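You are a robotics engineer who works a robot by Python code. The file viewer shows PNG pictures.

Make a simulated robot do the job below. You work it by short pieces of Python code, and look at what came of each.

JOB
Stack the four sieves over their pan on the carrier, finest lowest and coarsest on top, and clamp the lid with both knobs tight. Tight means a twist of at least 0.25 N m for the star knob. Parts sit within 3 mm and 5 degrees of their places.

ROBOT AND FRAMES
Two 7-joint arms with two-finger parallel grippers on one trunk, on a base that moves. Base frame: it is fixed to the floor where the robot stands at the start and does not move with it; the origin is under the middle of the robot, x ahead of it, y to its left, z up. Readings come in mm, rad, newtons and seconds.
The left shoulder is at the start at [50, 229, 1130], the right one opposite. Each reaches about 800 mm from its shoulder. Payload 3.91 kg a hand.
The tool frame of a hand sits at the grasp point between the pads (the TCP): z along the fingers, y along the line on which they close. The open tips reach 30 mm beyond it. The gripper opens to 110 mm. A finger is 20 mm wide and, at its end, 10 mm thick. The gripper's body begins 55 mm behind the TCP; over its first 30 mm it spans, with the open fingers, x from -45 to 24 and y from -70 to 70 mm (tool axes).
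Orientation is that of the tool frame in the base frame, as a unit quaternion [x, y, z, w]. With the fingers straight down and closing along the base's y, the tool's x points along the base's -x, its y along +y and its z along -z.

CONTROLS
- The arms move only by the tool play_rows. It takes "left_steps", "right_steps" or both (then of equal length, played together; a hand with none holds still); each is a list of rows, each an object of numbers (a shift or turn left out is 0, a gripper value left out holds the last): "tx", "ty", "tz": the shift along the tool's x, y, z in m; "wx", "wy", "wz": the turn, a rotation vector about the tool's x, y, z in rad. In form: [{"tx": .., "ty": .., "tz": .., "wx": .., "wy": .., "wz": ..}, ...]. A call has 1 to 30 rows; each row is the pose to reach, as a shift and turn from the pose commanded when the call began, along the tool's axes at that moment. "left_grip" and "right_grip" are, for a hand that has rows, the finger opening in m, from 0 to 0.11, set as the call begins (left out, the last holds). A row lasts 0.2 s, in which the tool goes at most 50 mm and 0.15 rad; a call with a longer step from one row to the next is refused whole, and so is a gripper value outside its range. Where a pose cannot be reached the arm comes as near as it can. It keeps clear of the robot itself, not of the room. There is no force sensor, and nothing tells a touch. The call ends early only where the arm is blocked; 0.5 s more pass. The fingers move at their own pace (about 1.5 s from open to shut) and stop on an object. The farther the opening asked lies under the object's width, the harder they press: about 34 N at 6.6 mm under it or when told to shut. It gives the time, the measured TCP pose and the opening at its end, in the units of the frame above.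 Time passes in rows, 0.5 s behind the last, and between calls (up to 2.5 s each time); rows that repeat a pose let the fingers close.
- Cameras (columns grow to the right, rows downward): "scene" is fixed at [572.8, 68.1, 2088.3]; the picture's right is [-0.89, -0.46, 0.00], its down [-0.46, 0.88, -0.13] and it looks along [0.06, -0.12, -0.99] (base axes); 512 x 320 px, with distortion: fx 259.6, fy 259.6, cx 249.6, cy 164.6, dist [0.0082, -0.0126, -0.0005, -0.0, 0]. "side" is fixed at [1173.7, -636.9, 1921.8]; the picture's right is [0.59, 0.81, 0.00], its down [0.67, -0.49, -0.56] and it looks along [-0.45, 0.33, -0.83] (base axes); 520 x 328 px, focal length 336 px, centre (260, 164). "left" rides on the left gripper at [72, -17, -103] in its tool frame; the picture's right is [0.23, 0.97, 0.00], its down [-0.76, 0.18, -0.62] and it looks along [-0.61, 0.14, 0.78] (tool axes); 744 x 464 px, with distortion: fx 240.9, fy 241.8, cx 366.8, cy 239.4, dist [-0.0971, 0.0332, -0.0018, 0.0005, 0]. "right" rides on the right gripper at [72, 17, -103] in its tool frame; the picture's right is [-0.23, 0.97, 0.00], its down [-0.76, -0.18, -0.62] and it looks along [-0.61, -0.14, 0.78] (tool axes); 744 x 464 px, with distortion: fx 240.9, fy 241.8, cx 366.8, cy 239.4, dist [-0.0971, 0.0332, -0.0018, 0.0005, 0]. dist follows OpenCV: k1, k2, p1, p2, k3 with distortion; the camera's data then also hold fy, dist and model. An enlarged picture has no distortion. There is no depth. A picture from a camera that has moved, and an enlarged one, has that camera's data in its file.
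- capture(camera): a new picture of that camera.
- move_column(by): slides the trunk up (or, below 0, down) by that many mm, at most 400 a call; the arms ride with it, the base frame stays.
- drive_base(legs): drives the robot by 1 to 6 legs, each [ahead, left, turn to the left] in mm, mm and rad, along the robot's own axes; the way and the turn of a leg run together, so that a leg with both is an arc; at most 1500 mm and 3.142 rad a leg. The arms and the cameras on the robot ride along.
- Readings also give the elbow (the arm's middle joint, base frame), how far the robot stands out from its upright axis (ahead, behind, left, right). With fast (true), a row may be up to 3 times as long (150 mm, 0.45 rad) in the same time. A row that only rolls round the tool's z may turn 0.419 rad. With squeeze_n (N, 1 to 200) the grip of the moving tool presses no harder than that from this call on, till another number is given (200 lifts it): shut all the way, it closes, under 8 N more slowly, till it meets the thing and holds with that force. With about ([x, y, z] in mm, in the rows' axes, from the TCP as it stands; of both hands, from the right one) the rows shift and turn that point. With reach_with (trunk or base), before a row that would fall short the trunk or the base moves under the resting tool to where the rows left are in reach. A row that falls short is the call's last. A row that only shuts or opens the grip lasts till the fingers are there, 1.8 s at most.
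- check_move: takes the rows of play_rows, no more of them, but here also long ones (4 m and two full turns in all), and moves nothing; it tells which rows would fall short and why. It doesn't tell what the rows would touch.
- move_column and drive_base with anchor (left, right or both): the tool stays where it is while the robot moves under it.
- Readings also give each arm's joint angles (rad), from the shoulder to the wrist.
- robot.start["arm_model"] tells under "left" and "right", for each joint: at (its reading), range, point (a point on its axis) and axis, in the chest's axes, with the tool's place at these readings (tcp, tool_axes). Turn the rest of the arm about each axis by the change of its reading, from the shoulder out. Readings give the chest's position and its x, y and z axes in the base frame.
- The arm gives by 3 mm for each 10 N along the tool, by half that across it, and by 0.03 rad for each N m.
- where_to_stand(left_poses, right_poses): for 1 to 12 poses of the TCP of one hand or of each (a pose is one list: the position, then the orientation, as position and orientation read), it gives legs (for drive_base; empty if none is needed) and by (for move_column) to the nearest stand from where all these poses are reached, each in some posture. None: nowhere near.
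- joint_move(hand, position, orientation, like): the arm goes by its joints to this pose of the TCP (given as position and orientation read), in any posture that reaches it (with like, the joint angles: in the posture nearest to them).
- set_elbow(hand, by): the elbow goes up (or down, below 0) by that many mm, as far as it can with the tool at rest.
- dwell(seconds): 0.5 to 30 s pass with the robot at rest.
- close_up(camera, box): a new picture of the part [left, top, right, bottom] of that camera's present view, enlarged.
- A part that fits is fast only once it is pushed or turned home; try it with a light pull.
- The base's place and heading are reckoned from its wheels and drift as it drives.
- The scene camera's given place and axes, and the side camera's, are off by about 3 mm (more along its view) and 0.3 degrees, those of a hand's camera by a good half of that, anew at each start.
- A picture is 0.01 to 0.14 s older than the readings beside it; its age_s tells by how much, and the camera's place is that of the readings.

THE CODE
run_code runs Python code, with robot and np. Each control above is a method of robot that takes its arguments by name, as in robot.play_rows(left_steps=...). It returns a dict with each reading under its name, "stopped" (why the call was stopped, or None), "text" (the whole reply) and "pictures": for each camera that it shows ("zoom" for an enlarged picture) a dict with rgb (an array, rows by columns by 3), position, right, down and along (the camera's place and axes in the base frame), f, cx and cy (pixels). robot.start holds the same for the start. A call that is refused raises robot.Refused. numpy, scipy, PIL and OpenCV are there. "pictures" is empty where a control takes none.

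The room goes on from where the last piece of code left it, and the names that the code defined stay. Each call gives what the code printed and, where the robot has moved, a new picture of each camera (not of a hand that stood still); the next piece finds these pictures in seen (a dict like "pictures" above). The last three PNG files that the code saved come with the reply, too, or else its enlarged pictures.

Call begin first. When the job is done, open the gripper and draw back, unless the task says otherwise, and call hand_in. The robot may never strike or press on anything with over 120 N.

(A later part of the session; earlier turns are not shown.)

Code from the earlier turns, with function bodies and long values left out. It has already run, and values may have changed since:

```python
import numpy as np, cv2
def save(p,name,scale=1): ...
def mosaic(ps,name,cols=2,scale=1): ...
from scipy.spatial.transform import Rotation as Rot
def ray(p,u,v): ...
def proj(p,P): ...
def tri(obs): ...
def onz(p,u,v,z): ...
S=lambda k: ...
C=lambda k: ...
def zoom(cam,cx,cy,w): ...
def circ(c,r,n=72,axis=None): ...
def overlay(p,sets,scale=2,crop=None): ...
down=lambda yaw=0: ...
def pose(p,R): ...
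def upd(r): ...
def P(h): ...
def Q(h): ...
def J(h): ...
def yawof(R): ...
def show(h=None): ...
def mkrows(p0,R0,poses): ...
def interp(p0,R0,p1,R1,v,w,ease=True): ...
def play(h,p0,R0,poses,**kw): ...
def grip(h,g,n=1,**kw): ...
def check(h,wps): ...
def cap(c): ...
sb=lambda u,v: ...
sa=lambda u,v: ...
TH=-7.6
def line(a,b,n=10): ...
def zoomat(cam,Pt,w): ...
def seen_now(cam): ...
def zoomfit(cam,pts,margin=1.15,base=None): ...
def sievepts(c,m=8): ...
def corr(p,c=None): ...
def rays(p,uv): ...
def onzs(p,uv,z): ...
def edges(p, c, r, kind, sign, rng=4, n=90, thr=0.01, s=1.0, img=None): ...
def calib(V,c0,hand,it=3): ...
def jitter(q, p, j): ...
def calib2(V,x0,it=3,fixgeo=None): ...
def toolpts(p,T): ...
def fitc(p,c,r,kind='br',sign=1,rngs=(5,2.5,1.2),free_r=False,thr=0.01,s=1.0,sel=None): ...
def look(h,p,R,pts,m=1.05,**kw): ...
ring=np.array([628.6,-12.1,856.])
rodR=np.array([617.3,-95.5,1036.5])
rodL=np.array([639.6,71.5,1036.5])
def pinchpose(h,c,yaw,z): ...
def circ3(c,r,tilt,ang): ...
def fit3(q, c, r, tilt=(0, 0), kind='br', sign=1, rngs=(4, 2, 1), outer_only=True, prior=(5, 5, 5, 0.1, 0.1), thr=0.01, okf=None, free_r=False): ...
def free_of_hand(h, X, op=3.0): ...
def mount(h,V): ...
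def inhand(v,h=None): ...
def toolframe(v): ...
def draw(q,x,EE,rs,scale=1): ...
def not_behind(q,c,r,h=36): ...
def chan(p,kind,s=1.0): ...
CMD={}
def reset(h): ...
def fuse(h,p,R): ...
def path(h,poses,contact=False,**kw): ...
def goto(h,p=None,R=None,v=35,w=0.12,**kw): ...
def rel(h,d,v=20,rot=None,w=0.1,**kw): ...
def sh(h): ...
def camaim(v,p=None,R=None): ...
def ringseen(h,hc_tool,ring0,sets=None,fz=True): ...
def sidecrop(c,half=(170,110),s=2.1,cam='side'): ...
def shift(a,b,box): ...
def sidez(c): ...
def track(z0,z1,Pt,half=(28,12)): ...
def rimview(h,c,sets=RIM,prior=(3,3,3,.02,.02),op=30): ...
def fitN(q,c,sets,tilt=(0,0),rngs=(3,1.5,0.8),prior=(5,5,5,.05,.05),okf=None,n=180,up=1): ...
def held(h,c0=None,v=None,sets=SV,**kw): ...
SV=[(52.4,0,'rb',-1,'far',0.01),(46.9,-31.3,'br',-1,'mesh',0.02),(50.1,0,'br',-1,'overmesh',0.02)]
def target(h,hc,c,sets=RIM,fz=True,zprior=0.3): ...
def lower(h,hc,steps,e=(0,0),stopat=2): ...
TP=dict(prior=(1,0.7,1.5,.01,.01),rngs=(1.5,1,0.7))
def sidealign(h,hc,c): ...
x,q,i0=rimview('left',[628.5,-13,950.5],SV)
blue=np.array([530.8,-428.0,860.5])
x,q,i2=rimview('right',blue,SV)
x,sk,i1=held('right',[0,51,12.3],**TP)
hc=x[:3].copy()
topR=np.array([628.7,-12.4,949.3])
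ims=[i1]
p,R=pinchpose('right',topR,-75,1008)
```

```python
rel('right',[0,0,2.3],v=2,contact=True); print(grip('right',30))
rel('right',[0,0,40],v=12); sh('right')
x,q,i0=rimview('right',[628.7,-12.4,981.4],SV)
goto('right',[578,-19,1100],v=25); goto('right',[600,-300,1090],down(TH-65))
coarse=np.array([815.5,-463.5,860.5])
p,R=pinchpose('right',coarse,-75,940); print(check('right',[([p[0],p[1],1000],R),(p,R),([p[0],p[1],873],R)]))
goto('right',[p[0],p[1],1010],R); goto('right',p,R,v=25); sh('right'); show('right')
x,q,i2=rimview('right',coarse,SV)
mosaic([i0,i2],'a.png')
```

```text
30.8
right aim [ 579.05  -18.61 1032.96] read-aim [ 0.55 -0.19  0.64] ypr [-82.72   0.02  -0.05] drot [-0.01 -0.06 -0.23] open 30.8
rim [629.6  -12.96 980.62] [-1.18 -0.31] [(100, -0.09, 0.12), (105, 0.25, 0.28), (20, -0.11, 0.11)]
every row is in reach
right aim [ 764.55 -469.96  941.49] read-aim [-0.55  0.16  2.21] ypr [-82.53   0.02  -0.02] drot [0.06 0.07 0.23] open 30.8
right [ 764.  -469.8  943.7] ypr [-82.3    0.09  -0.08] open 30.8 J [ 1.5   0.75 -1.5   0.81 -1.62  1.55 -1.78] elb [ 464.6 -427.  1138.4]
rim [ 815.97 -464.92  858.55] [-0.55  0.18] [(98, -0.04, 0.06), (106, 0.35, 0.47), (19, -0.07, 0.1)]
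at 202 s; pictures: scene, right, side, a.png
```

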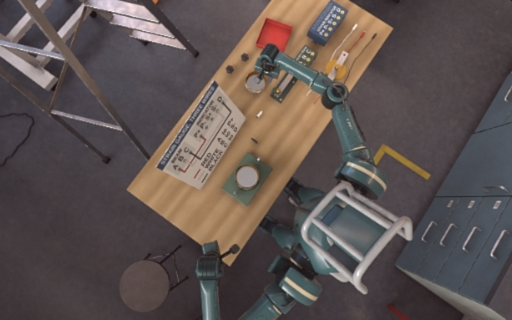

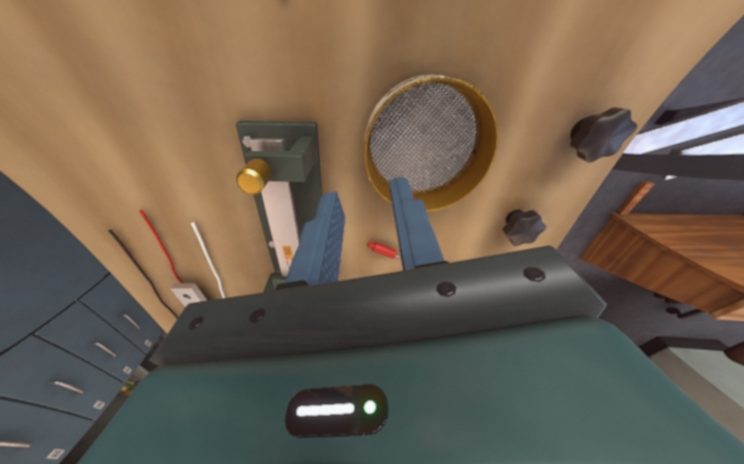

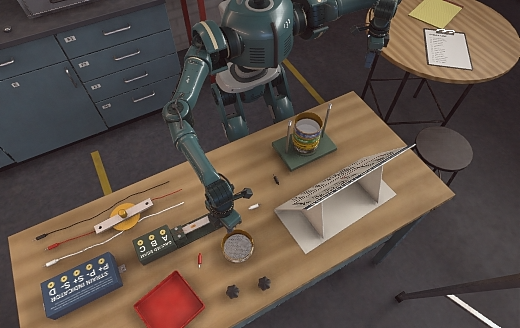

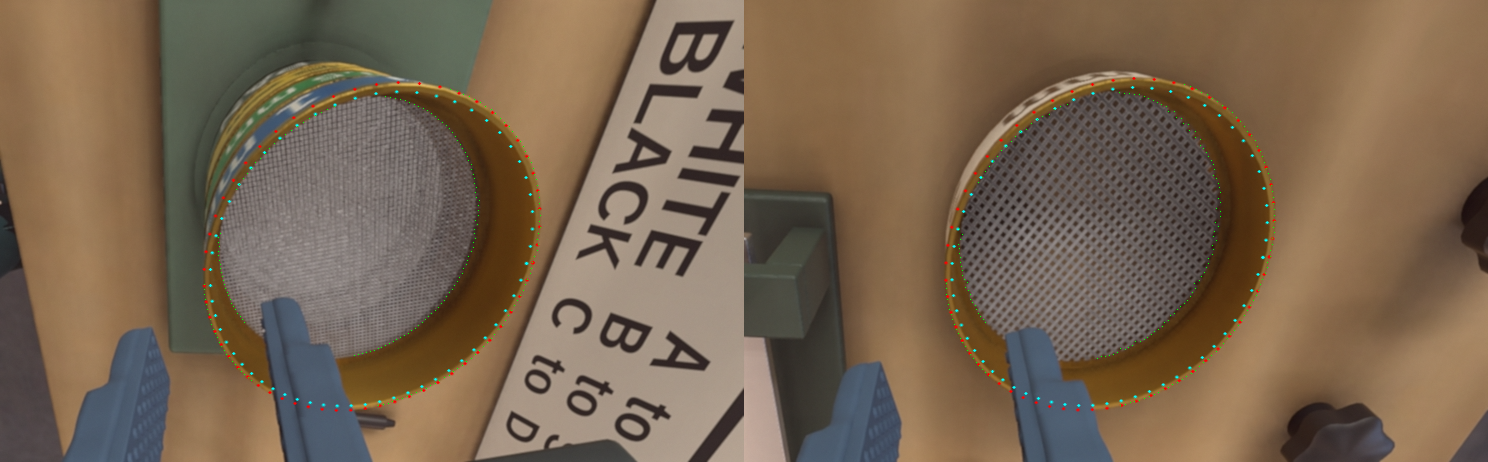

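```python
U=np.array([np.cos(np.radians(TH)),np.sin(np.radians(TH)),0]); V=np.array([-U[1],U[0],0])
uv=lambda X:np.array([X@U,X@V,X[2]])
print('beam base edge',uv(onz(q,831-744,195,830)),uv(onz(q,845-744,360,830)),'bracket',uv(onz(q,801-744,335,865)),'tcp',uv(CMD['right']['p']))
k1=np.array([925.5,-556,850.]); k2=np.array([963,-463,850.])
KV1=[camaim(zoomfit('right',np.vstack([circ(k,26),circ(k-[0,0,28],20)]),1.3)) for k in (k1,k2)]
mosaic(KV1,'b.png')
coarse[:2]=[815.9,-464.8]
p,R=pinchpose('right',coarse,-75,900); goto('right',p,R,v=15,grip=22); 
x,q,i2=rimview('right',coarse,SV,op=22); coarse[:2]=x[:2]
p,R=pinchpose('right',coarse,-75,872); goto('right',p,R,v=8); sh('right')
print(grip('right',0)); held('right',[0,51,12],**TP)
rel('right',[0,0,25],v=10); sh('right'); x,sk,i1=held('right',[0,51,12.3],**TP); hc=x[:3].copy()
mosaic([i2,i1],'a.png')
```

```text
beam base edge [ 777.79 -338.99  830.  ] [ 777.4  -402.17  830.  ] bracket [ 769.87 -375.18  865.  ] tcp [ 819.85 -364.17  941.87]
rim [ 814.16 -464.47  859.93] [-0.53 -0.18] [(101, -0.05, 0.08), (104, 0.38, 0.49), (21, -0.05, 0.1)]
right aim [ 763.6  -471.05  872.13] read-aim [ 0.1  -0.05  0.57] ypr [-82.62   0.     0.  ] drot [-0.   -0.   -0.16] open 21.4
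2.4
held centre [-0.16 50.93 11.93] tilt deg [ 0.03 -0.28] skirt [-0.33 50.92 46.93] [(63, -0.03, 0.06), (98, 0.08, 0.24), (28, -0.07, 0.08)]
right aim [ 763.88 -471.02  896.88] read-aim [ 1.32  0.12 -1.18] ypr [-82.64   0.01  -0.01] drot [ 0.07  0.08 -0.14] open 2.5
held centre [-0.22 50.81 11.9 ] tilt deg [ 0.09 -0.23] skirt [-0.36 50.75 46.9 ] [(63, -0.06, 0.1), (98, 0.13, 0.23), (28, -0.04, 0.06)]
at 207 s; pictures: scene, right, side, b.png, a.png
```

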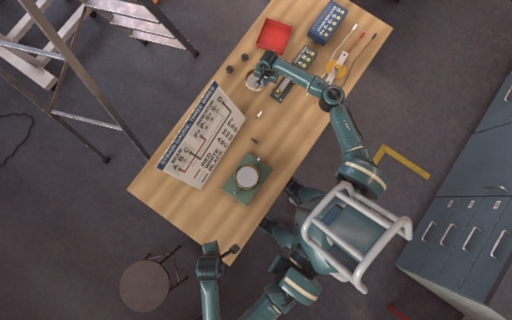

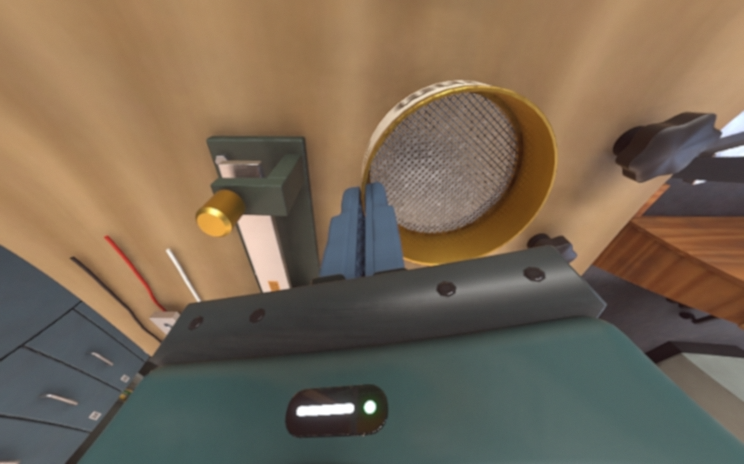

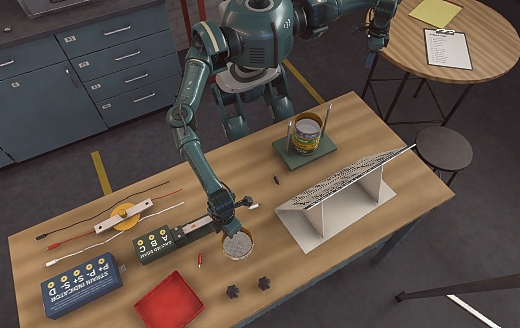

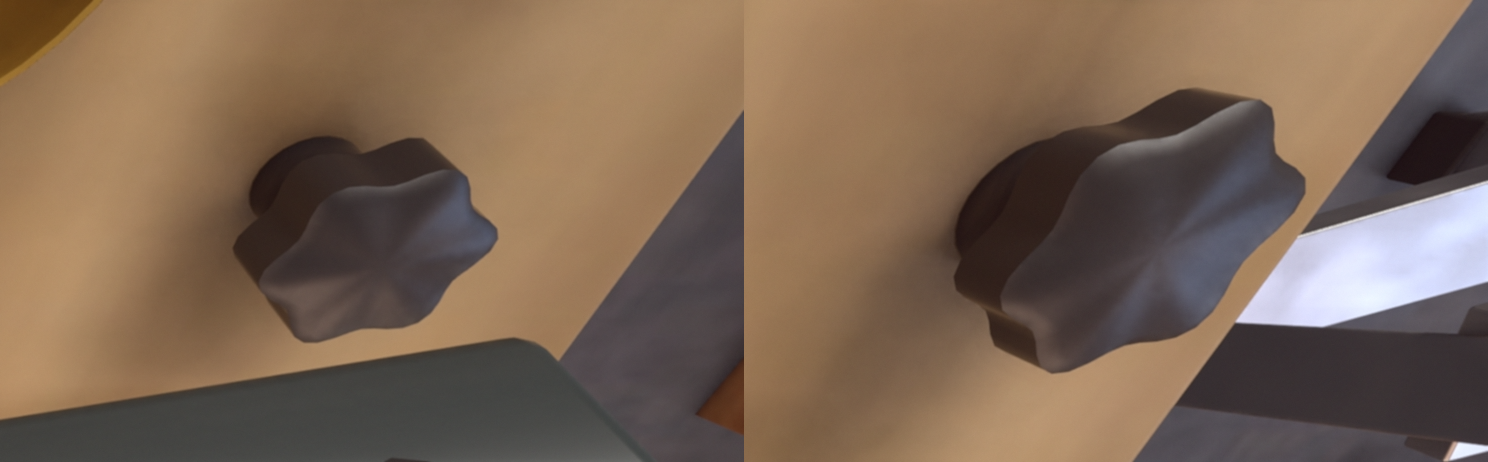

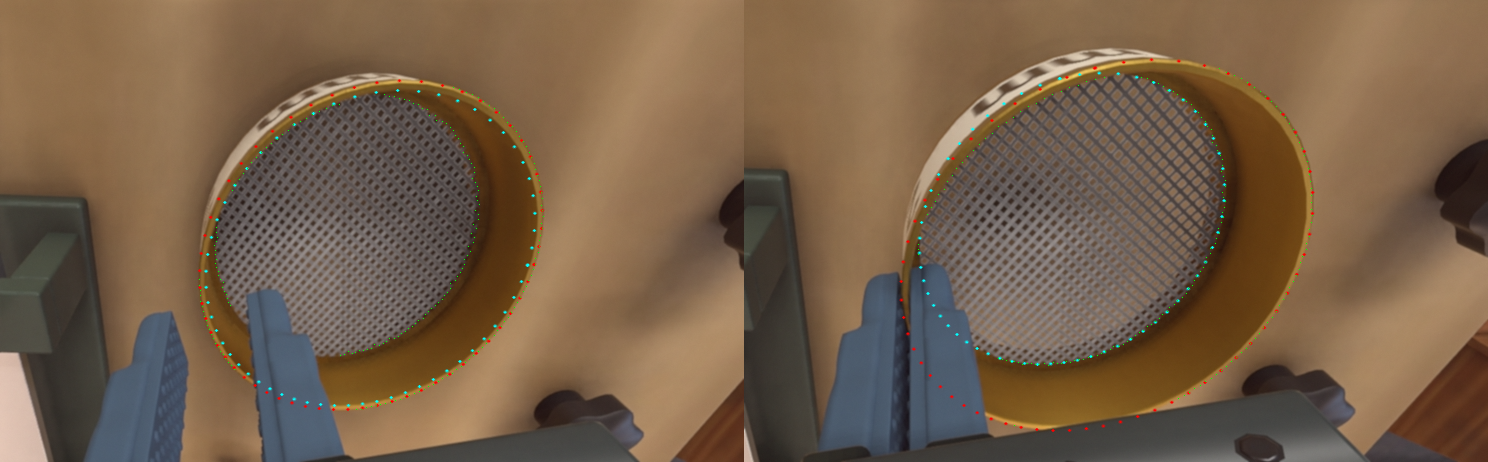

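```python
goto('right',[750,-465,1000],v=25); goto('right',[600,-300,1115],v=30)
topR=np.array([629.0,-12.3,981.3])
p,R=pinchpose('right',topR,-75,1115); goto('right',p,R,v=30); sh('right')
ims=[]
for z in (1100,1069):
    p,R=pinchpose('right',topR,-75,z); goto('right',p,R,v=15); sh('right'); e,im=target('right',hc,topR,zprior=0.05); ims.append(im)
p,R=pinchpose('right',topR,-75,1040); goto('right',p,R,v=10); sh('right')
e,im=ringseen('right',hc,ring)
ims.append(sidealign('right',hc,topR))
mosaic(ims,'a.png')
```

```text
right aim [ 579.41  -18.39 1114.81] read-aim [ 0.59  0.29 -0.11] ypr [-82.56   0.02   0.03] drot [ 0.06 -0.05  0.1 ] open 2.5
right aim [ 578.22  -19.31 1099.69] read-aim [-0.32 -0.69 -0.49] ypr [-82.57   0.02   0.02] drot [ 0.07 -0.06  0.11] open 2.5
target seen [629.49 -12.94 981.3 ] [(6, -0.65, 0.65), (47, 0.01, 0.13)] skirt [ 627.99  -12.86 1052.76] err [ 1.49 -0.08]
right aim [ 578.63  -18.4  1068.81] read-aim [ 0.67  1.5  -0.61] ypr [-82.66   0.    -0.03] drot [-0.01  0.14 -0.29] open 2.5
target seen [629.7  -11.82 981.3 ] [(39, -0.02, 0.11)] skirt [ 628.77  -11.88 1022.07] err [0.93 0.06]
right aim [ 578.2   -18.73 1040.14] read-aim [-1.    0.63  0.66] ypr [-82.62   0.01  -0.01] drot [ 0.07  0.08 -0.16] open 2.5
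target seen [628.83 -11.93 856.  ] [(74, -0.04, 0.12)] skirt [628.33 -12.36 993.2 ] err [0.5  0.43]
side: held [ 622.49  -10.6  1028.2 ] target [624.17 -12.49 981.3 ] [(66, -0.03, 0.17)] err [ 1.68 -1.89]
at 216 s; pictures: scene, right, side, a.png
```

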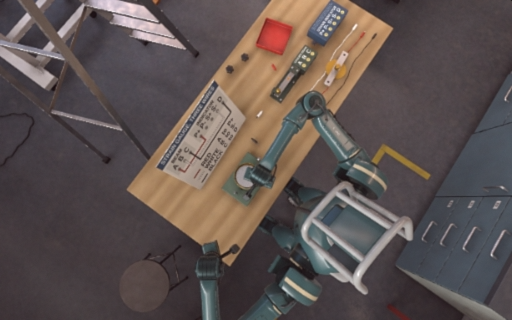

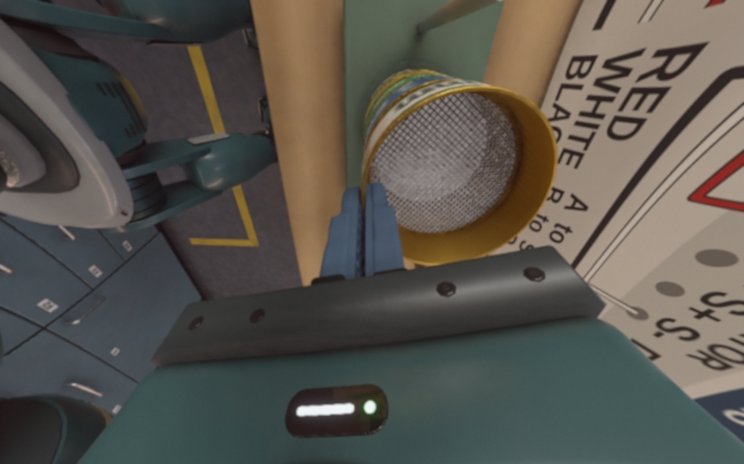

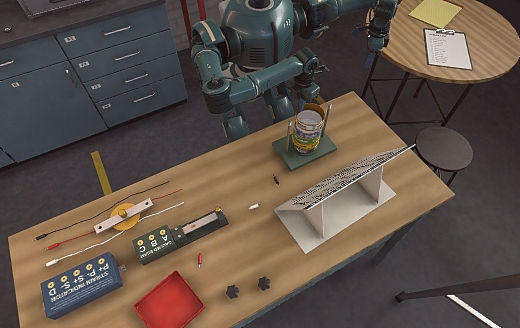

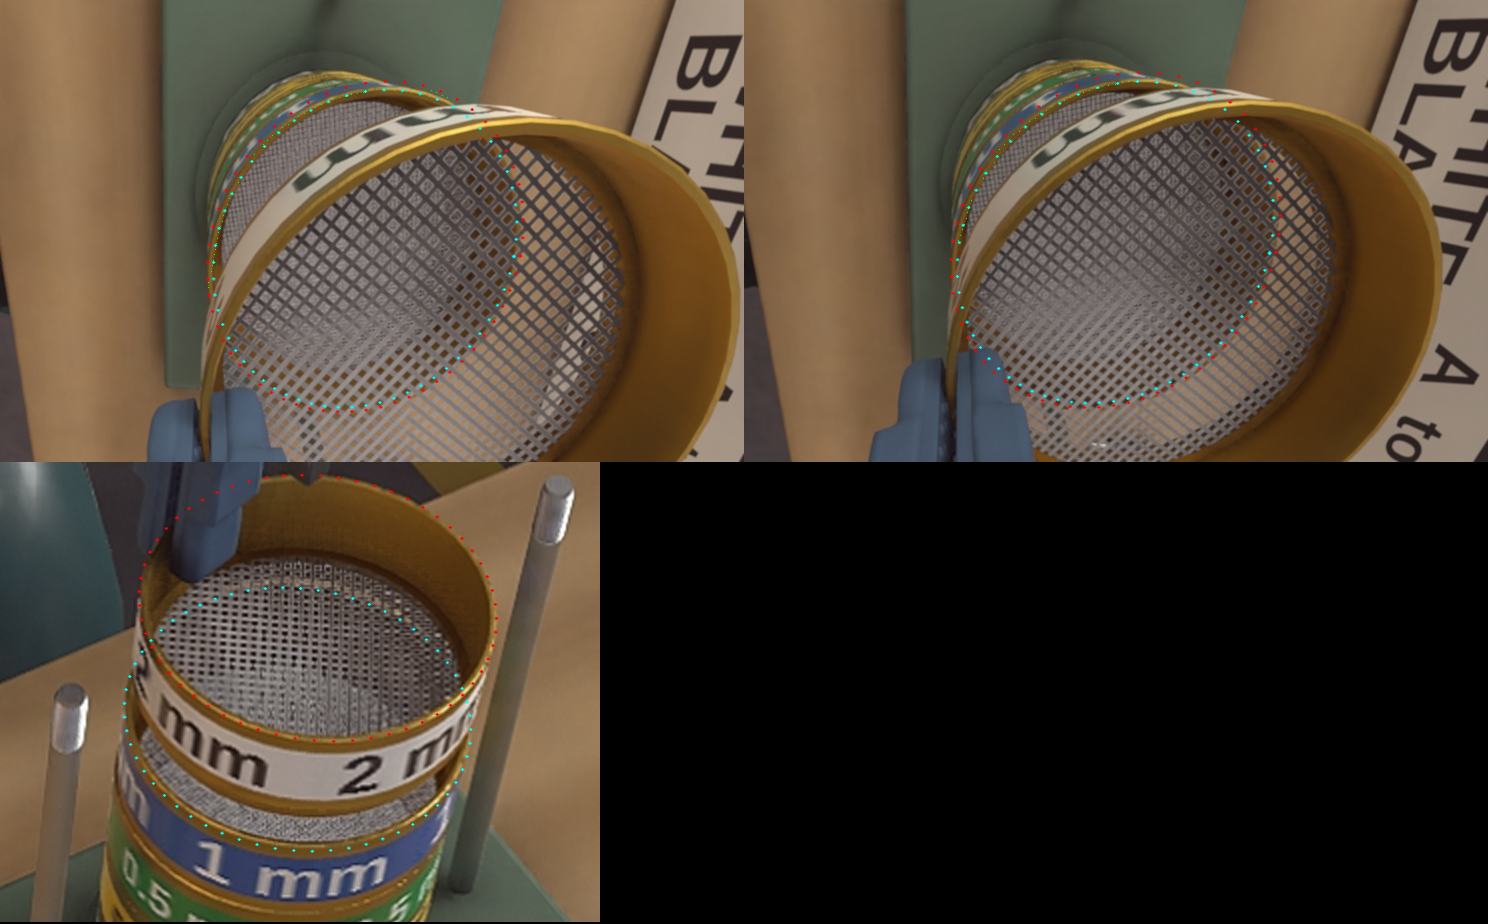

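```python
lower('right',hc,[5,4,2,2,2,2,1.5,1.5,1.5,1.5],(1.0,-0.3))
save(sidecrop(topR+[0,0,10]),'a.png',1.5)
```

```text
aim z 1035.1 rim z 1023.2 read-aim [ 1.58  0.4  -0.32] asked -5 moved (-6.07, 0.63)
aim z 1031.1 rim z 1019.2 read-aim [ 0.18  1.6  -0.02] asked -4 moved (-3.97, -0.07)
aim z 1029.1 rim z 1017.2 read-aim [ 0.38 -0.7   0.08] asked -2 moved (-1.88, -0.06)
aim z 1027.1 rim z 1015.2 read-aim [0.18 1.5  0.68] asked -2 moved (-2.13, 0.34)
aim z 1025.1 rim z 1013.2 read-aim [0.48 0.8  0.38] asked -2 moved (-1.37, -0.09)
aim z 1023.1 rim z 1011.2 read-aim [0.38 0.7  1.98] asked -2 moved (-0.14, -0.1)
aim z 1021.6 rim z 1009.7 read-aim [0.38 0.7  3.48] asked -1.5 moved (-0.01, -0.01)
at 221 s; pictures: scene, right, side, a.png
```

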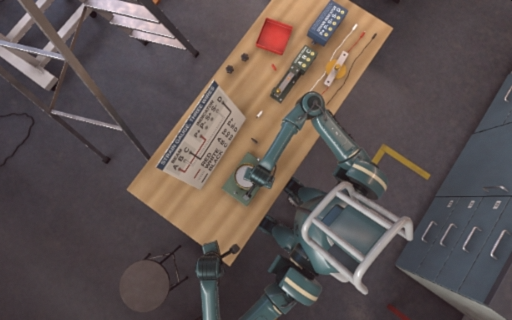

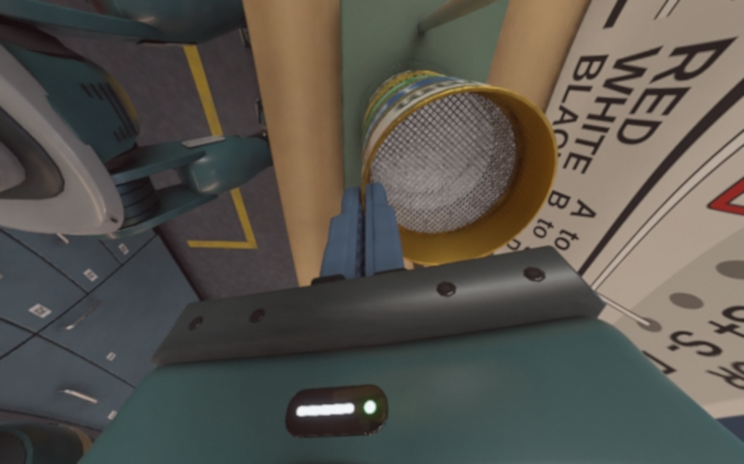

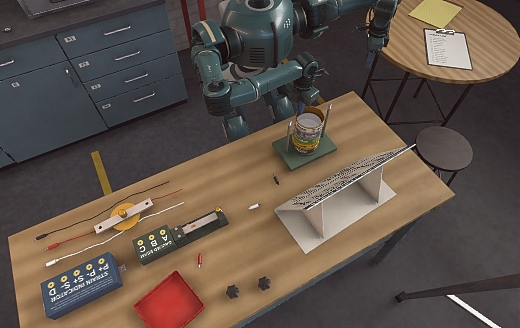

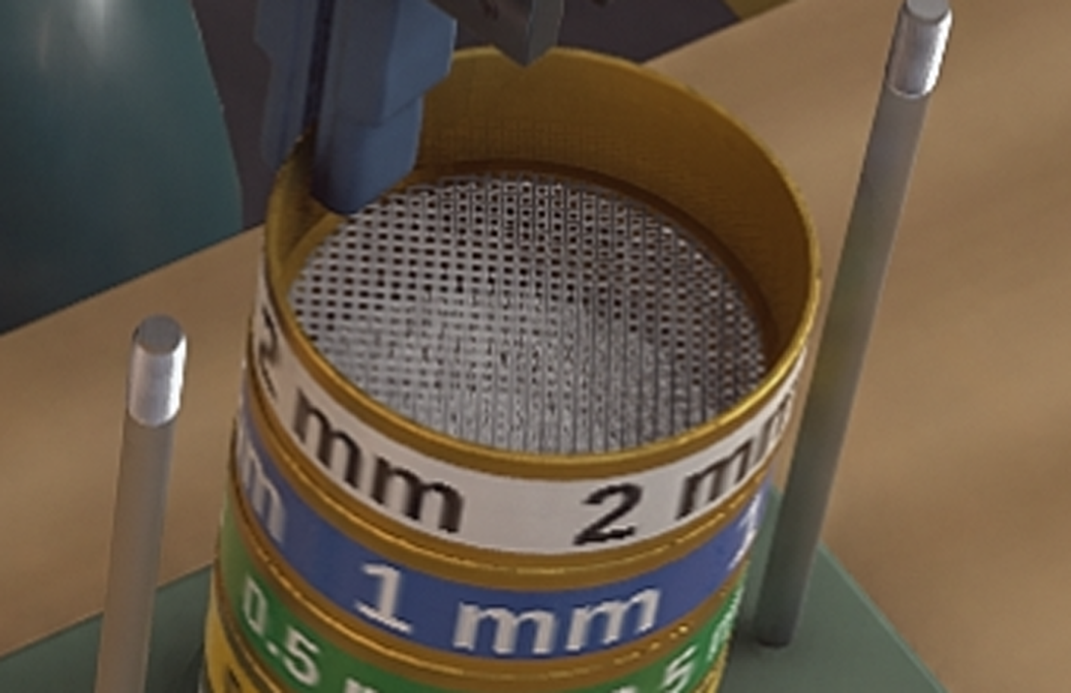

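```python
rel('right',[0,0,3.0],v=2,contact=True); print(grip('right',30))
rel('right',[0,0,40],v=12); sh('right')
x,q,i0=rimview('right',[629,-12.4,1013.4],SV)
goto('right',[580,-19,1090],v=25)
def snap(h,pts,m=1.2):
    w=zoomfit(h,pts,m); fuse(h,*toolframe(w)); q=camaim(w); q['aim']=(CMD[h]['p'].copy(),CMD[h]['R']); return q
RV={'R':[],'L':[]}
for nm,rod in(('R',rodR),('L',rodL)):
    for yaw,off in((-90,[25,0,0]),(-30,[30,0,0]),(20,[25,0,0])):
        R=down(TH+yaw); p=rod-R.apply(off); p[2]=1085
        t=check('right',[(p,R)])
        if 'would' in t: print(t); continue
        goto('right',p,R,v=25); RV[nm].append(snap('right',circ(rod,12)))
mosaic([overlay(q,[circ(rod,5,24)],1) for nm,rod in(('R',rodR),('L',rodL)) for q in RV[nm]],'a.png',3,0.7)
```

```text
30.3
right aim [ 579.03  -18.71 1064.56] read-aim [-0.93  0.61 -0.16] ypr [-82.65  -0.01  -0.01] drot [-0.06 -0.09 -0.14] open 30.3
rim [ 630.01  -12.21 1012.88] [-0.58 -0.01] [(100, -0.05, 0.07), (104, 0.33, 0.49), (21, -0.12, 0.14)]
at 239 s; pictures: scene, right, side, a.png
```

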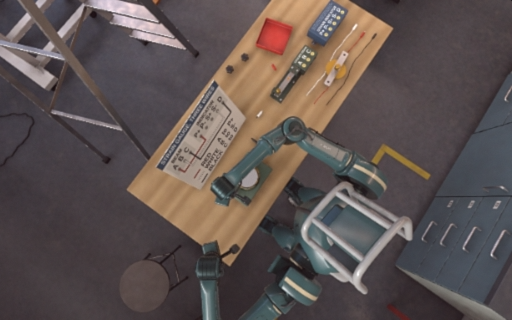

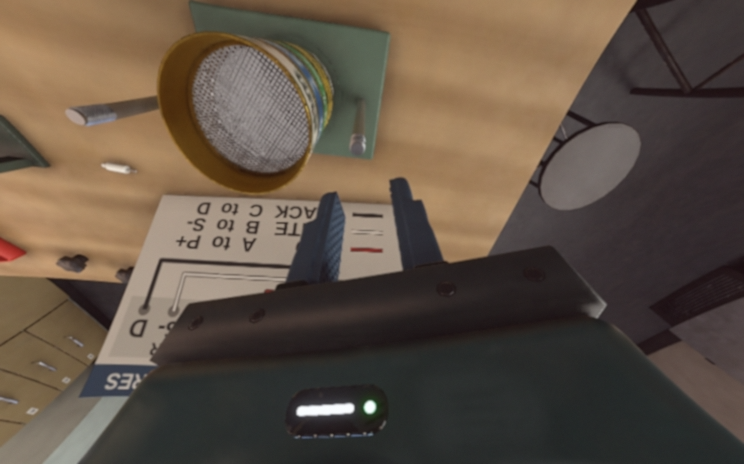

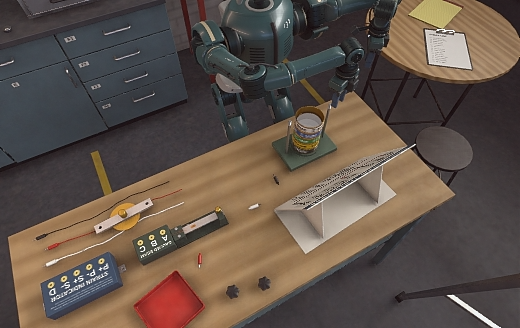

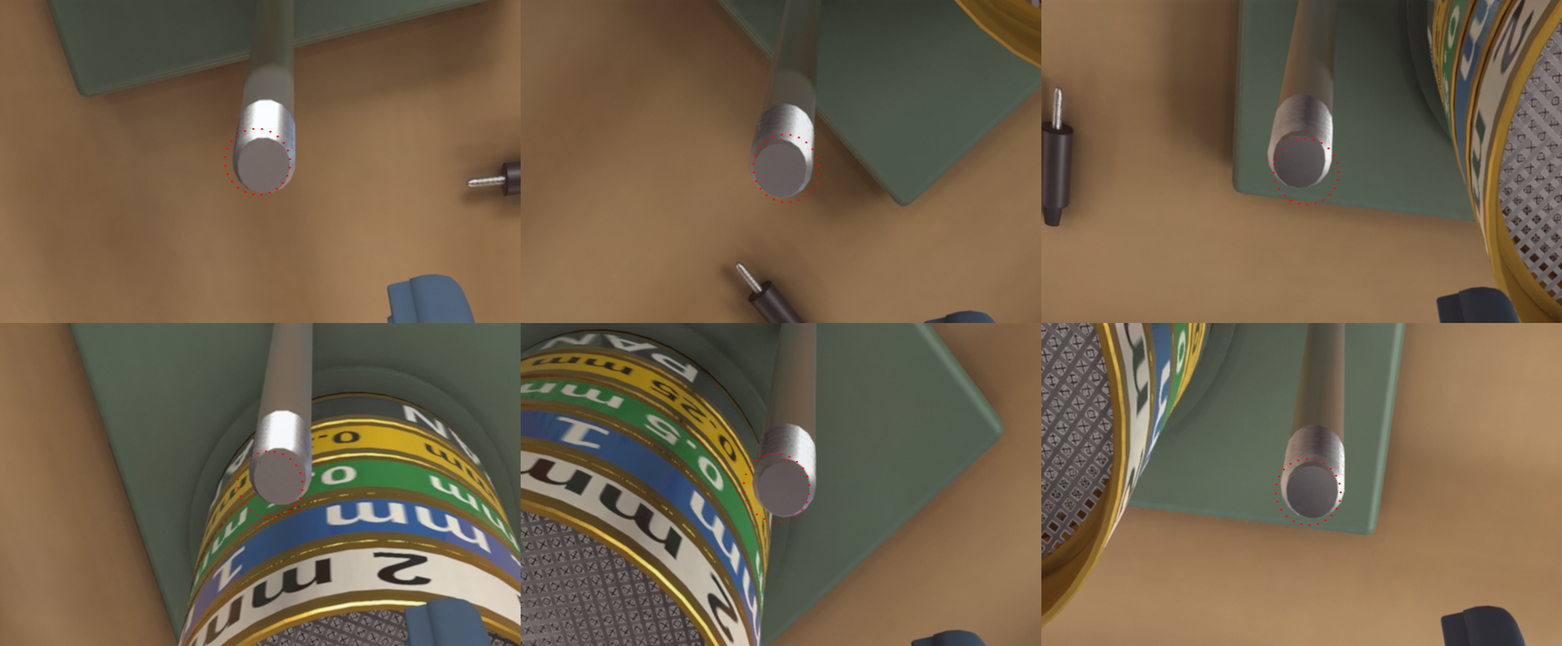

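```python
obs={'R':[(264,165),(780-520.8,168),(1299-1041.6,162)],'L':[(279,476-323.4),(785-520.8,488-323.4),(1312-1041.6,490-323.4)]}
for nm in 'RL':
    o=[(q,u/0.7,v/0.7) for q,(u,v) in zip(RV[nm],obs[nm])]
    print(nm,tri(o),[onz(*a,1036.5)[:2] for a in o])
goto('right',[600,-100,1110],down(TH-30)); goto('right',[580,-450,1080],down(TH-60))
lid=np.array([487,-718.5,843.])
for yaw in(-90,-60,-45):
    R=down(TH+yaw)
    print(yaw,check('right',[(lid+[0,0,150],R),(lid+[0,0,25],R)]))
```

```text
R (array([ 617.26,  -97.13, 1032.12]), [0.5, 0.1, 0.4]) [array([618.12, -96.25]), array([616.5 , -95.95]), array([615.75, -96.54])]
L (array([ 640.8 ,   71.55, 1032.75]), [0.3, 0.3, 0.6]) [array([641.42,  72.27]), array([640.54,  72.41]), array([639.15,  72.09])]
-90 every row is in reach
-60 every row is in reach
-45 every row is in reach
at 244 s; pictures: scene, right, side
```

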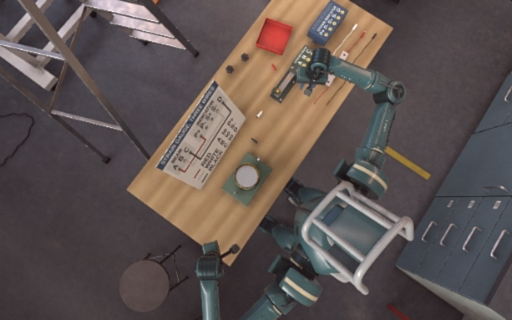

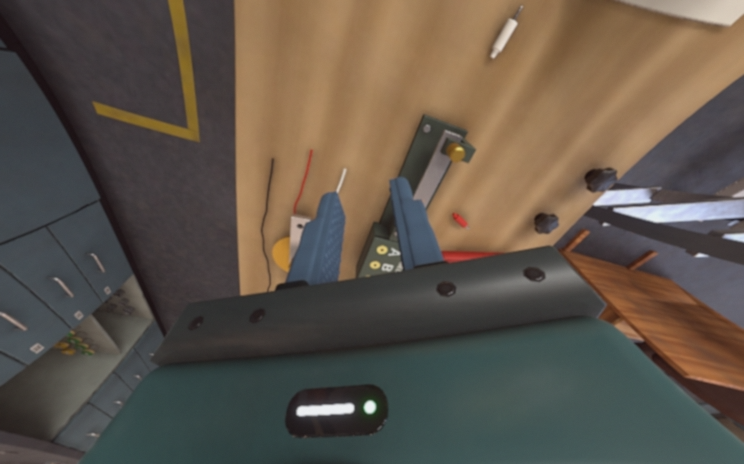

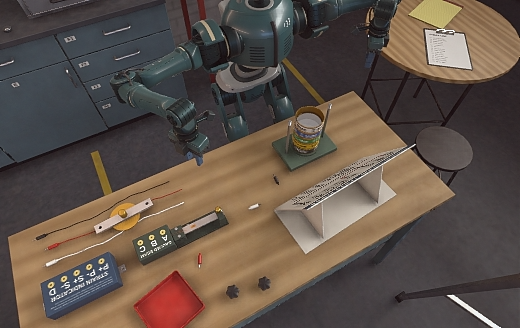

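```python
rodR=np.array([617.0,-96.6,1035.]); rodL=np.array([640.6,71.9,1035.])
lidpts=np.vstack([circ([487,-718.5,835],58),[[481,-820,843],[493,-615,843],[487,-718,870]]])
LV=[]
for yaw,p in((-90,[495,-660,960]),(-87,[484,-735,990]),(-20,[510,-715,960]),(-150,[470,-720,960])):
    R=down(TH+yaw); t=check('right',[(p,R)])
    if 'would' in t: print(t); continue
    goto('right',p,R,v=25,grip=110); show('right'); LV.append(snap('right',lidpts,1.05))
mosaic(LV,'a.png')
```

```text
right [ 493.7 -661.1  959.2] ypr [-97.7    0.16  -0.01] open 109.9 J [ 1.51  1.57 -1.54  1.23 -1.56  1.55 -1.9 ] elb [ 235.4 -506.2 1155.3]
right [ 485.5 -735.1  991.7] ypr [-94.62   0.08   0.08] open 109.9 J [ 1.58  1.39 -1.46  0.73 -1.66  1.65 -2.29] elb [ 290.1 -506.1 1159.9]
right hand would fall short: row 1 (row 1: joint 7 at its end (1 is at the shoulder); short by 12.0 mm and 0.349 rad; another posture of the arm reaches the last pose; with reach_with the robot looks for a place from which the rows are in reach)
right [ 470.  -718.6  959.4] ypr [-157.63   -0.25    0.07] open 109.9 J [ 1.44  1.5  -1.46  0.93 -1.58  1.55 -1.09] elb [ 253.7 -510.3 1154.6]
at 251 s; pictures: scene, right, side, a.png
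```

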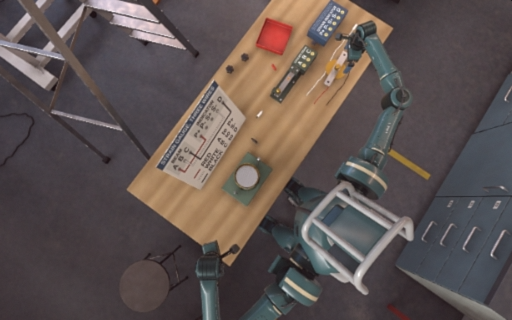

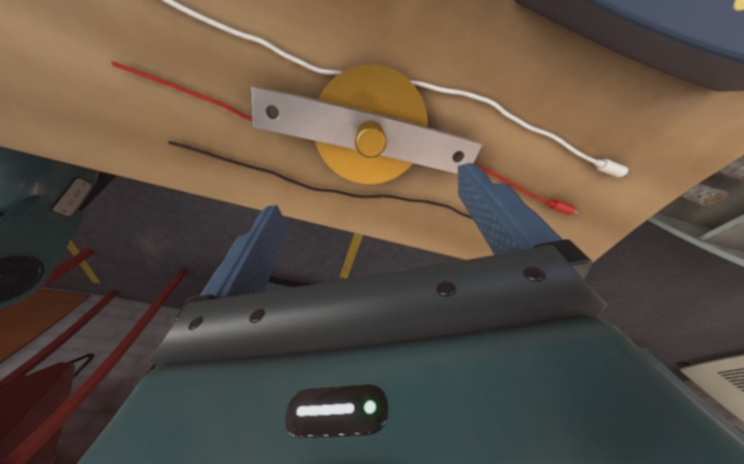

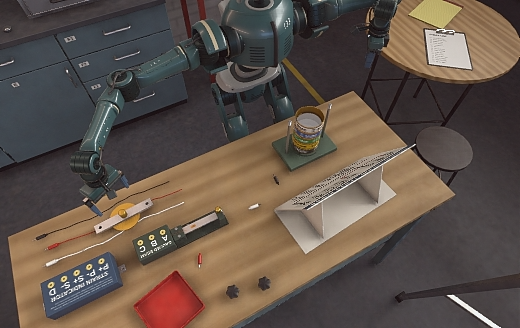

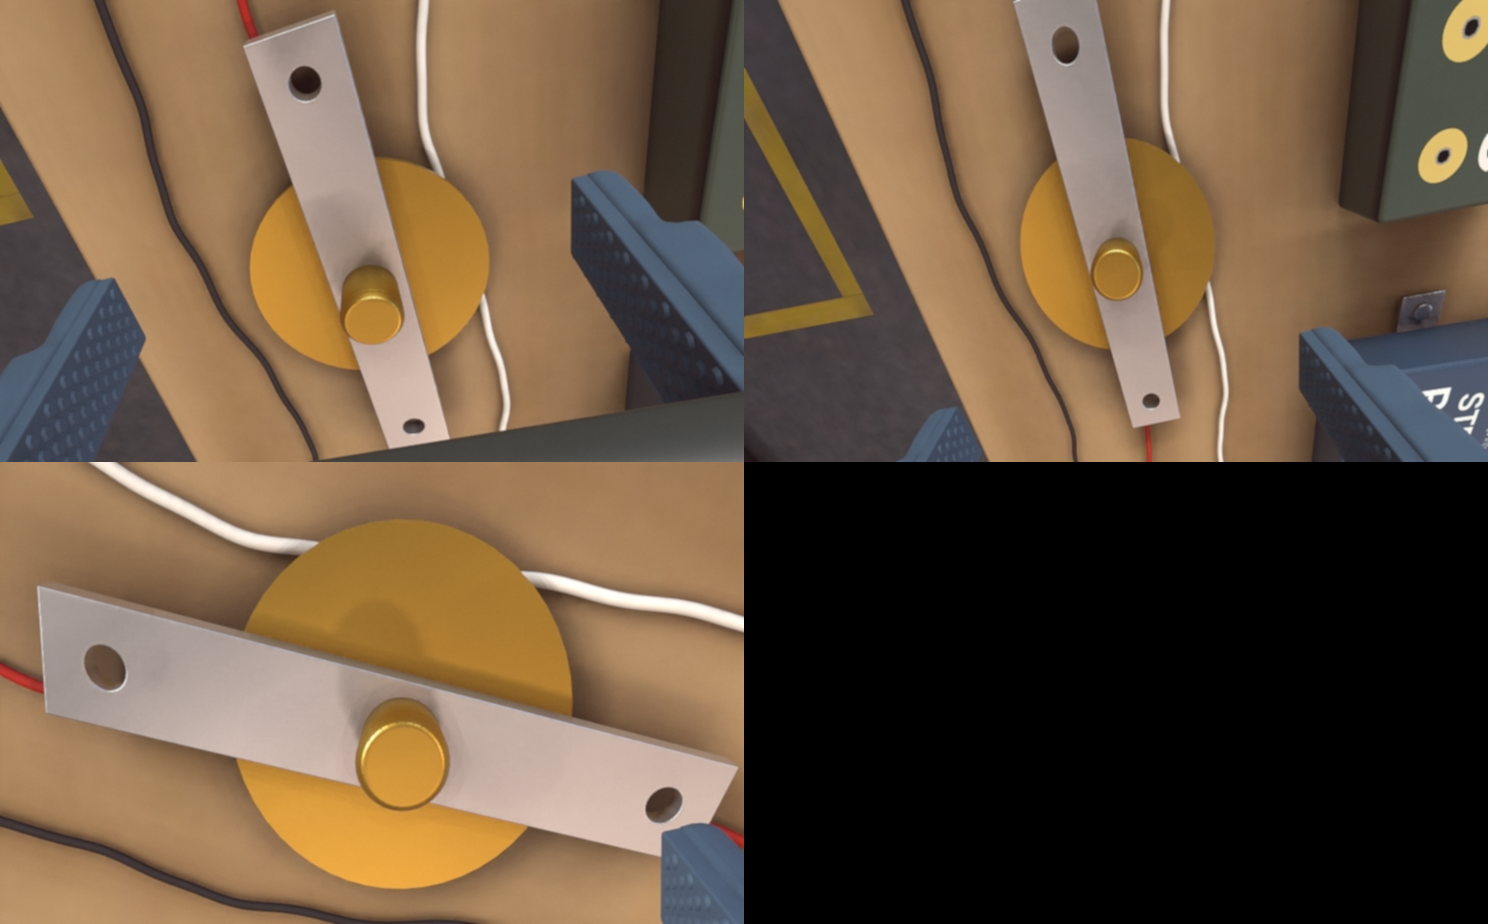

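```python
a,b,c=LV
h1=tri([(a,305,83),(b,1066-744,45),(c,105,667-462)]); h2=tri([(a,414,426),(b,1151-744,401),(c,664,804-462)])
ht=tri([(a,372,319),(b,1117-744,272),(c,403,765-462)])
print('holes',h1,h2,np.linalg.norm(h1[0]-h2[0])); print('handle top',ht)
c1=tri([(a,244,44),(c,46,711-462)]); c2=tri([(a,335,14),(c,38,587-462)]); c3=tri([(b,1179-744,416),(c,738,767-462)]); print('corners',c1,c2,c3)
print('bar width',np.linalg.norm(c1[0]-c2[0]))
zb=(h1[0][2]+h2[0][2])/2
for q in LV:
    for hh in(h1,h2): print(fitc(q,[hh[0][0],hh[0][1],zb],5.6,'log',1,(2,1,.7),True,0.01),end=' ')
    print()
x,m,EE=fitN(LV,[487,-718,834],[(52.4,0,'rb',-1,'all',0.01)],prior=(5,5,10,.05,.05)); print('disc',x[:3],np.degrees(x[3:]),m)
print('handle dia',np.linalg.norm(onz(c,357,760-462,ht[0][2]-2)-onz(c,449,760-462,ht[0][2]-2)))
mosaic([overlay(q,[circ(h1[0],6,24),circ(h2[0],6,24),circ(ht[0],11,24),circ(x[:3],52.4)],1) for q in LV],'a.png')
```

```text
holes (array([ 491.62, -636.15,  842.52]), [0.1, 0.2, 0.2]) (array([ 480.03, -805.44,  842.68]), [0.3, 0.6, 0.4]) 169.68642356304903
handle top (array([ 485.73, -720.49,  865.8 ]), [0.3, 0.8, 0.5])
corners (array([ 477.39, -618.15,  842.14]), [0.0, 0.0]) (array([ 508.45, -620.67,  843.04]), [0.1, 0.1]) (array([ 493.2 , -826.83,  834.82]), [0.4, 0.4])
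bar width 31.176668761298988
[ 491.34 -636.32    5.29    0.07  120.  ] [ 479.78 -805.88    5.04    0.12  120.  ] 
[ 491.09 -635.93    5.31    0.05  120.  ] [ 479.26 -804.91    4.89    0.15  120.  ] 
[ 491.78 -636.01    5.52    0.04  120.  ] [ 480.2  -805.31    5.39    0.08  120.  ] 
disc [ 485.25 -720.9   831.86] [-0.47 -0.79] [(145, -0.06, 0.21), (144, -0.21, 0.28), (142, -0.02, 0.2)]
handle dia 25.038171139047588
at 251 s; pictures: a.png
```

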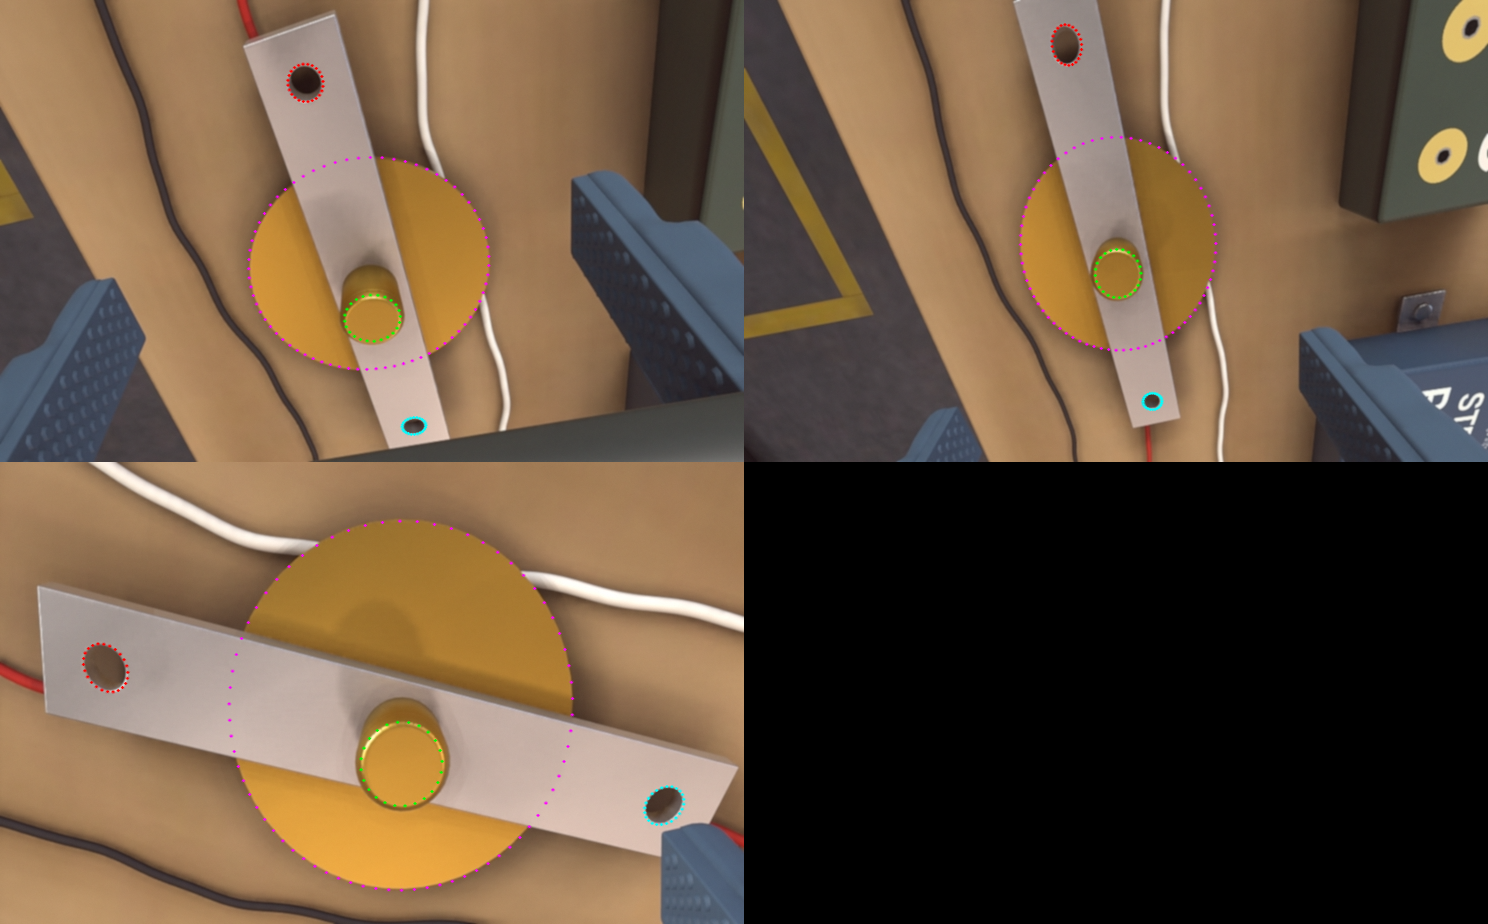

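```python
lidc=np.array([485.6,-720.7,842.5]); lidyaw=-3.92
R=down(lidyaw-180)
print(check('right',[(lidc+[0,0,90],R),(lidc+[0,0,32.5],R)]))
goto('right',lidc+[0,0,80],R,v=20,grip=50); sh('right'); show('right')
def holes_world(c,yaw,zz=None):
    d=Rot.from_euler('z',yaw,degrees=True).apply([0,85,0]); return [np.array(c)+d,np.array(c)-d]
def fithole(q,c,r=5.5,sign=1,rngs=(2.5,1.2,.6)):
    x,m,EE=fitN(q,c,[(r,0,'log',sign,'all',0.01)],prior=(5,5,.01,.0005,.0005),rngs=rngs,n=60); return x[:3],m,draw(q,x,EE,[(r,0)])
ims=[];hs=[]
for hw in holes_world(lidc,lidyaw):
    q=camaim(zoomfit('right',circ(hw,12))); x,m,im=fithole(q,hw); print(x,m); ims.append(im); hs.append(x)
d=hs[0]-hs[1]; print('mid',(hs[0]+hs[1])/2,'len',np.linalg.norm(d),'yaw',np.degrees(np.arctan2(-d[0],d[1])))
mosaic(ims,'a.png')
```

```text
every row is in reach
right aim [ 485.48 -720.7   922.2 ] read-aim [-0.38  0.   -1.  ] ypr [175.99   0.     0.  ] drot [-0.    0.   -0.23] open 50.2
right [ 485.1 -720.7  921.2] ypr [175.76   0.     0.  ] open 50.2 J [ 1.35  1.43 -1.48  0.84 -1.51  1.46 -0.65] elb [ 275.3 -508.1 1145.2]
[ 491.29 -636.94  842.5 ] [(60, 0.11, 0.11)]
[ 479.76 -806.4   842.5 ] [(60, 0.08, 0.08)]
mid [ 485.52 -721.67  842.5 ] len 169.84879943328713 yaw -3.892247537230556
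at 252 s; pictures: scene, right, side, a.png
```

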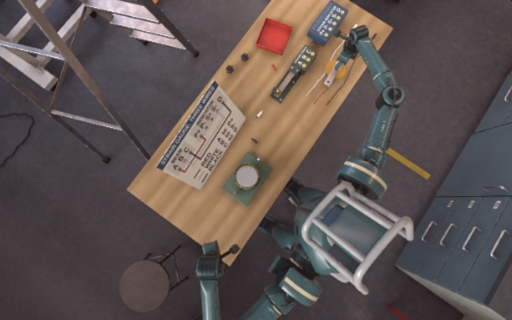

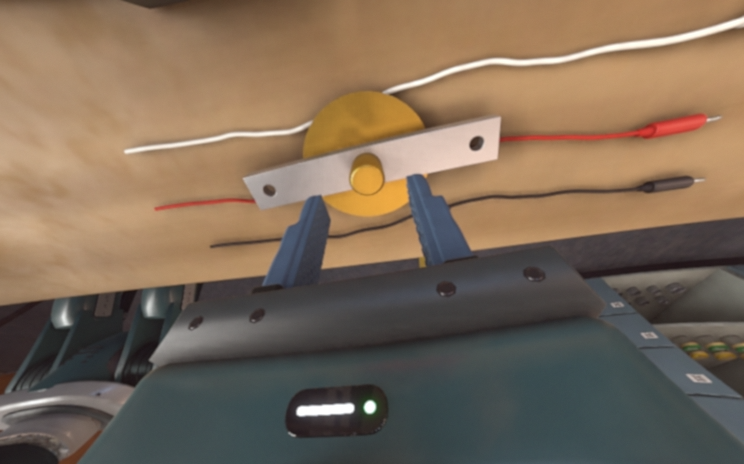

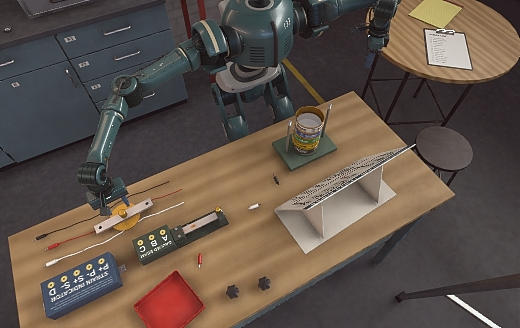

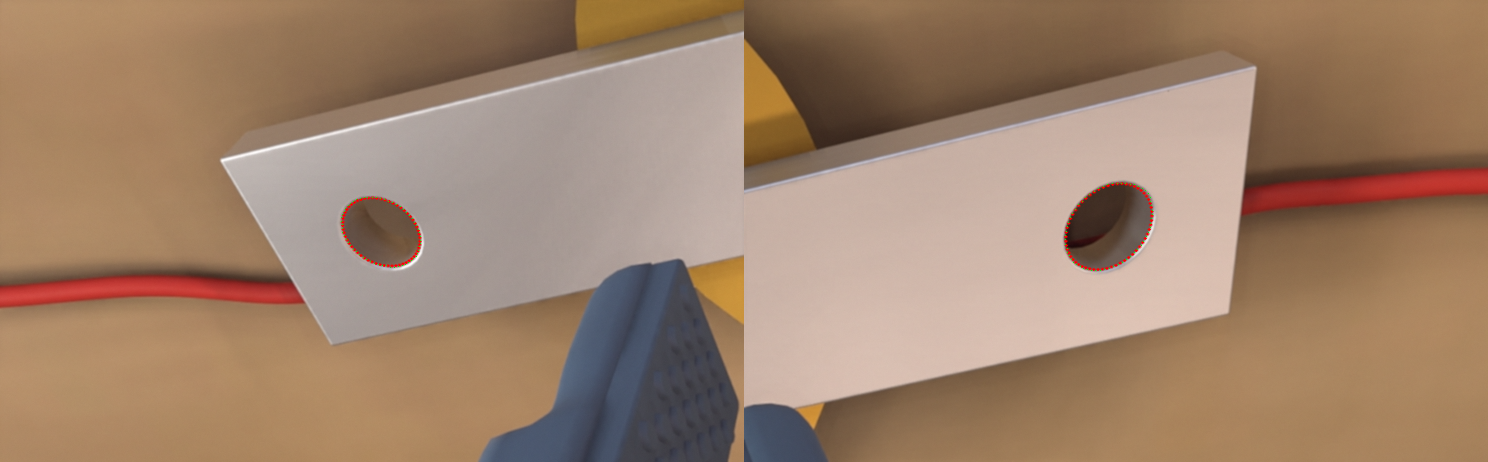

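```python
lidc[:2]=[485.55,-721.1]
goto('right',lidc+[0,0,32.8],R,v=10); sh('right')
def lidinhand(zt=32.8):
    hs=[];ims=[]
    for s in(1,-1):
        c=np.array([0,85*s,zt]); v=zoomfit('right',P('right')+Q('right').apply(circ(c,12))); q=inhand(v); x,m,im=fithole(q,c); hs.append(x); ims.append(im)
    d=hs[0]-hs[1]; print('holes in hand',hs[0],hs[1],'mid',(hs[0]+hs[1])/2,'len %.2f ang %.2f'%(np.linalg.norm(d),np.degrees(np.arctan2(-d[0],d[1]))))
    return hs,ims
lidinhand()
print(grip('right',0)); lidinhand()
rel('right',[0,0,12],v=4); sh('right'); lidinhand()
rel('right',[0,0,40],v=10); sh('right'); hs,ims=lidinhand()
mosaic(ims,'a.png')
```

```text
right aim [ 485.41 -720.92  875.34] read-aim [-0.51  0.62  0.16] ypr [176.03   0.     0.  ] drot [-0.    0.   -0.16] open 50.2
holes in hand [ 0.41 85.6  32.8 ] [  0.18 -83.58  32.8 ] mid [ 0.29  1.01 32.8 ] len 169.18 ang -0.08
25.3
holes in hand [ 0.04 84.99 32.8 ] [ -0.17 -84.09  32.8 ] mid [-0.07  0.45 32.8 ] len 169.08 ang -0.07
right aim [ 485.27 -721.02  887.37] read-aim [-0.57 -0.38  0.13] ypr [176.     0.     0.02] drot [-0.09  0.   -0.13] open 25.3
holes in hand [ 0.02 84.99 32.8 ] [ -0.18 -84.12  32.8 ] mid [-0.08  0.43 32.8 ] len 169.11 ang -0.07
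right aim [ 484.92 -721.24  927.43] read-aim [-1.52 -0.96  0.27] ypr [175.96   0.     0.04] drot [-0.08  0.   -0.21] open 25.3
holes in hand [ 0.07 84.96 32.8 ] [ -0.11 -84.08  32.8 ] mid [-0.02  0.44 32.8 ] len 169.04 ang -0.06
at 257 s; pictures: scene, right, side, a.png
```

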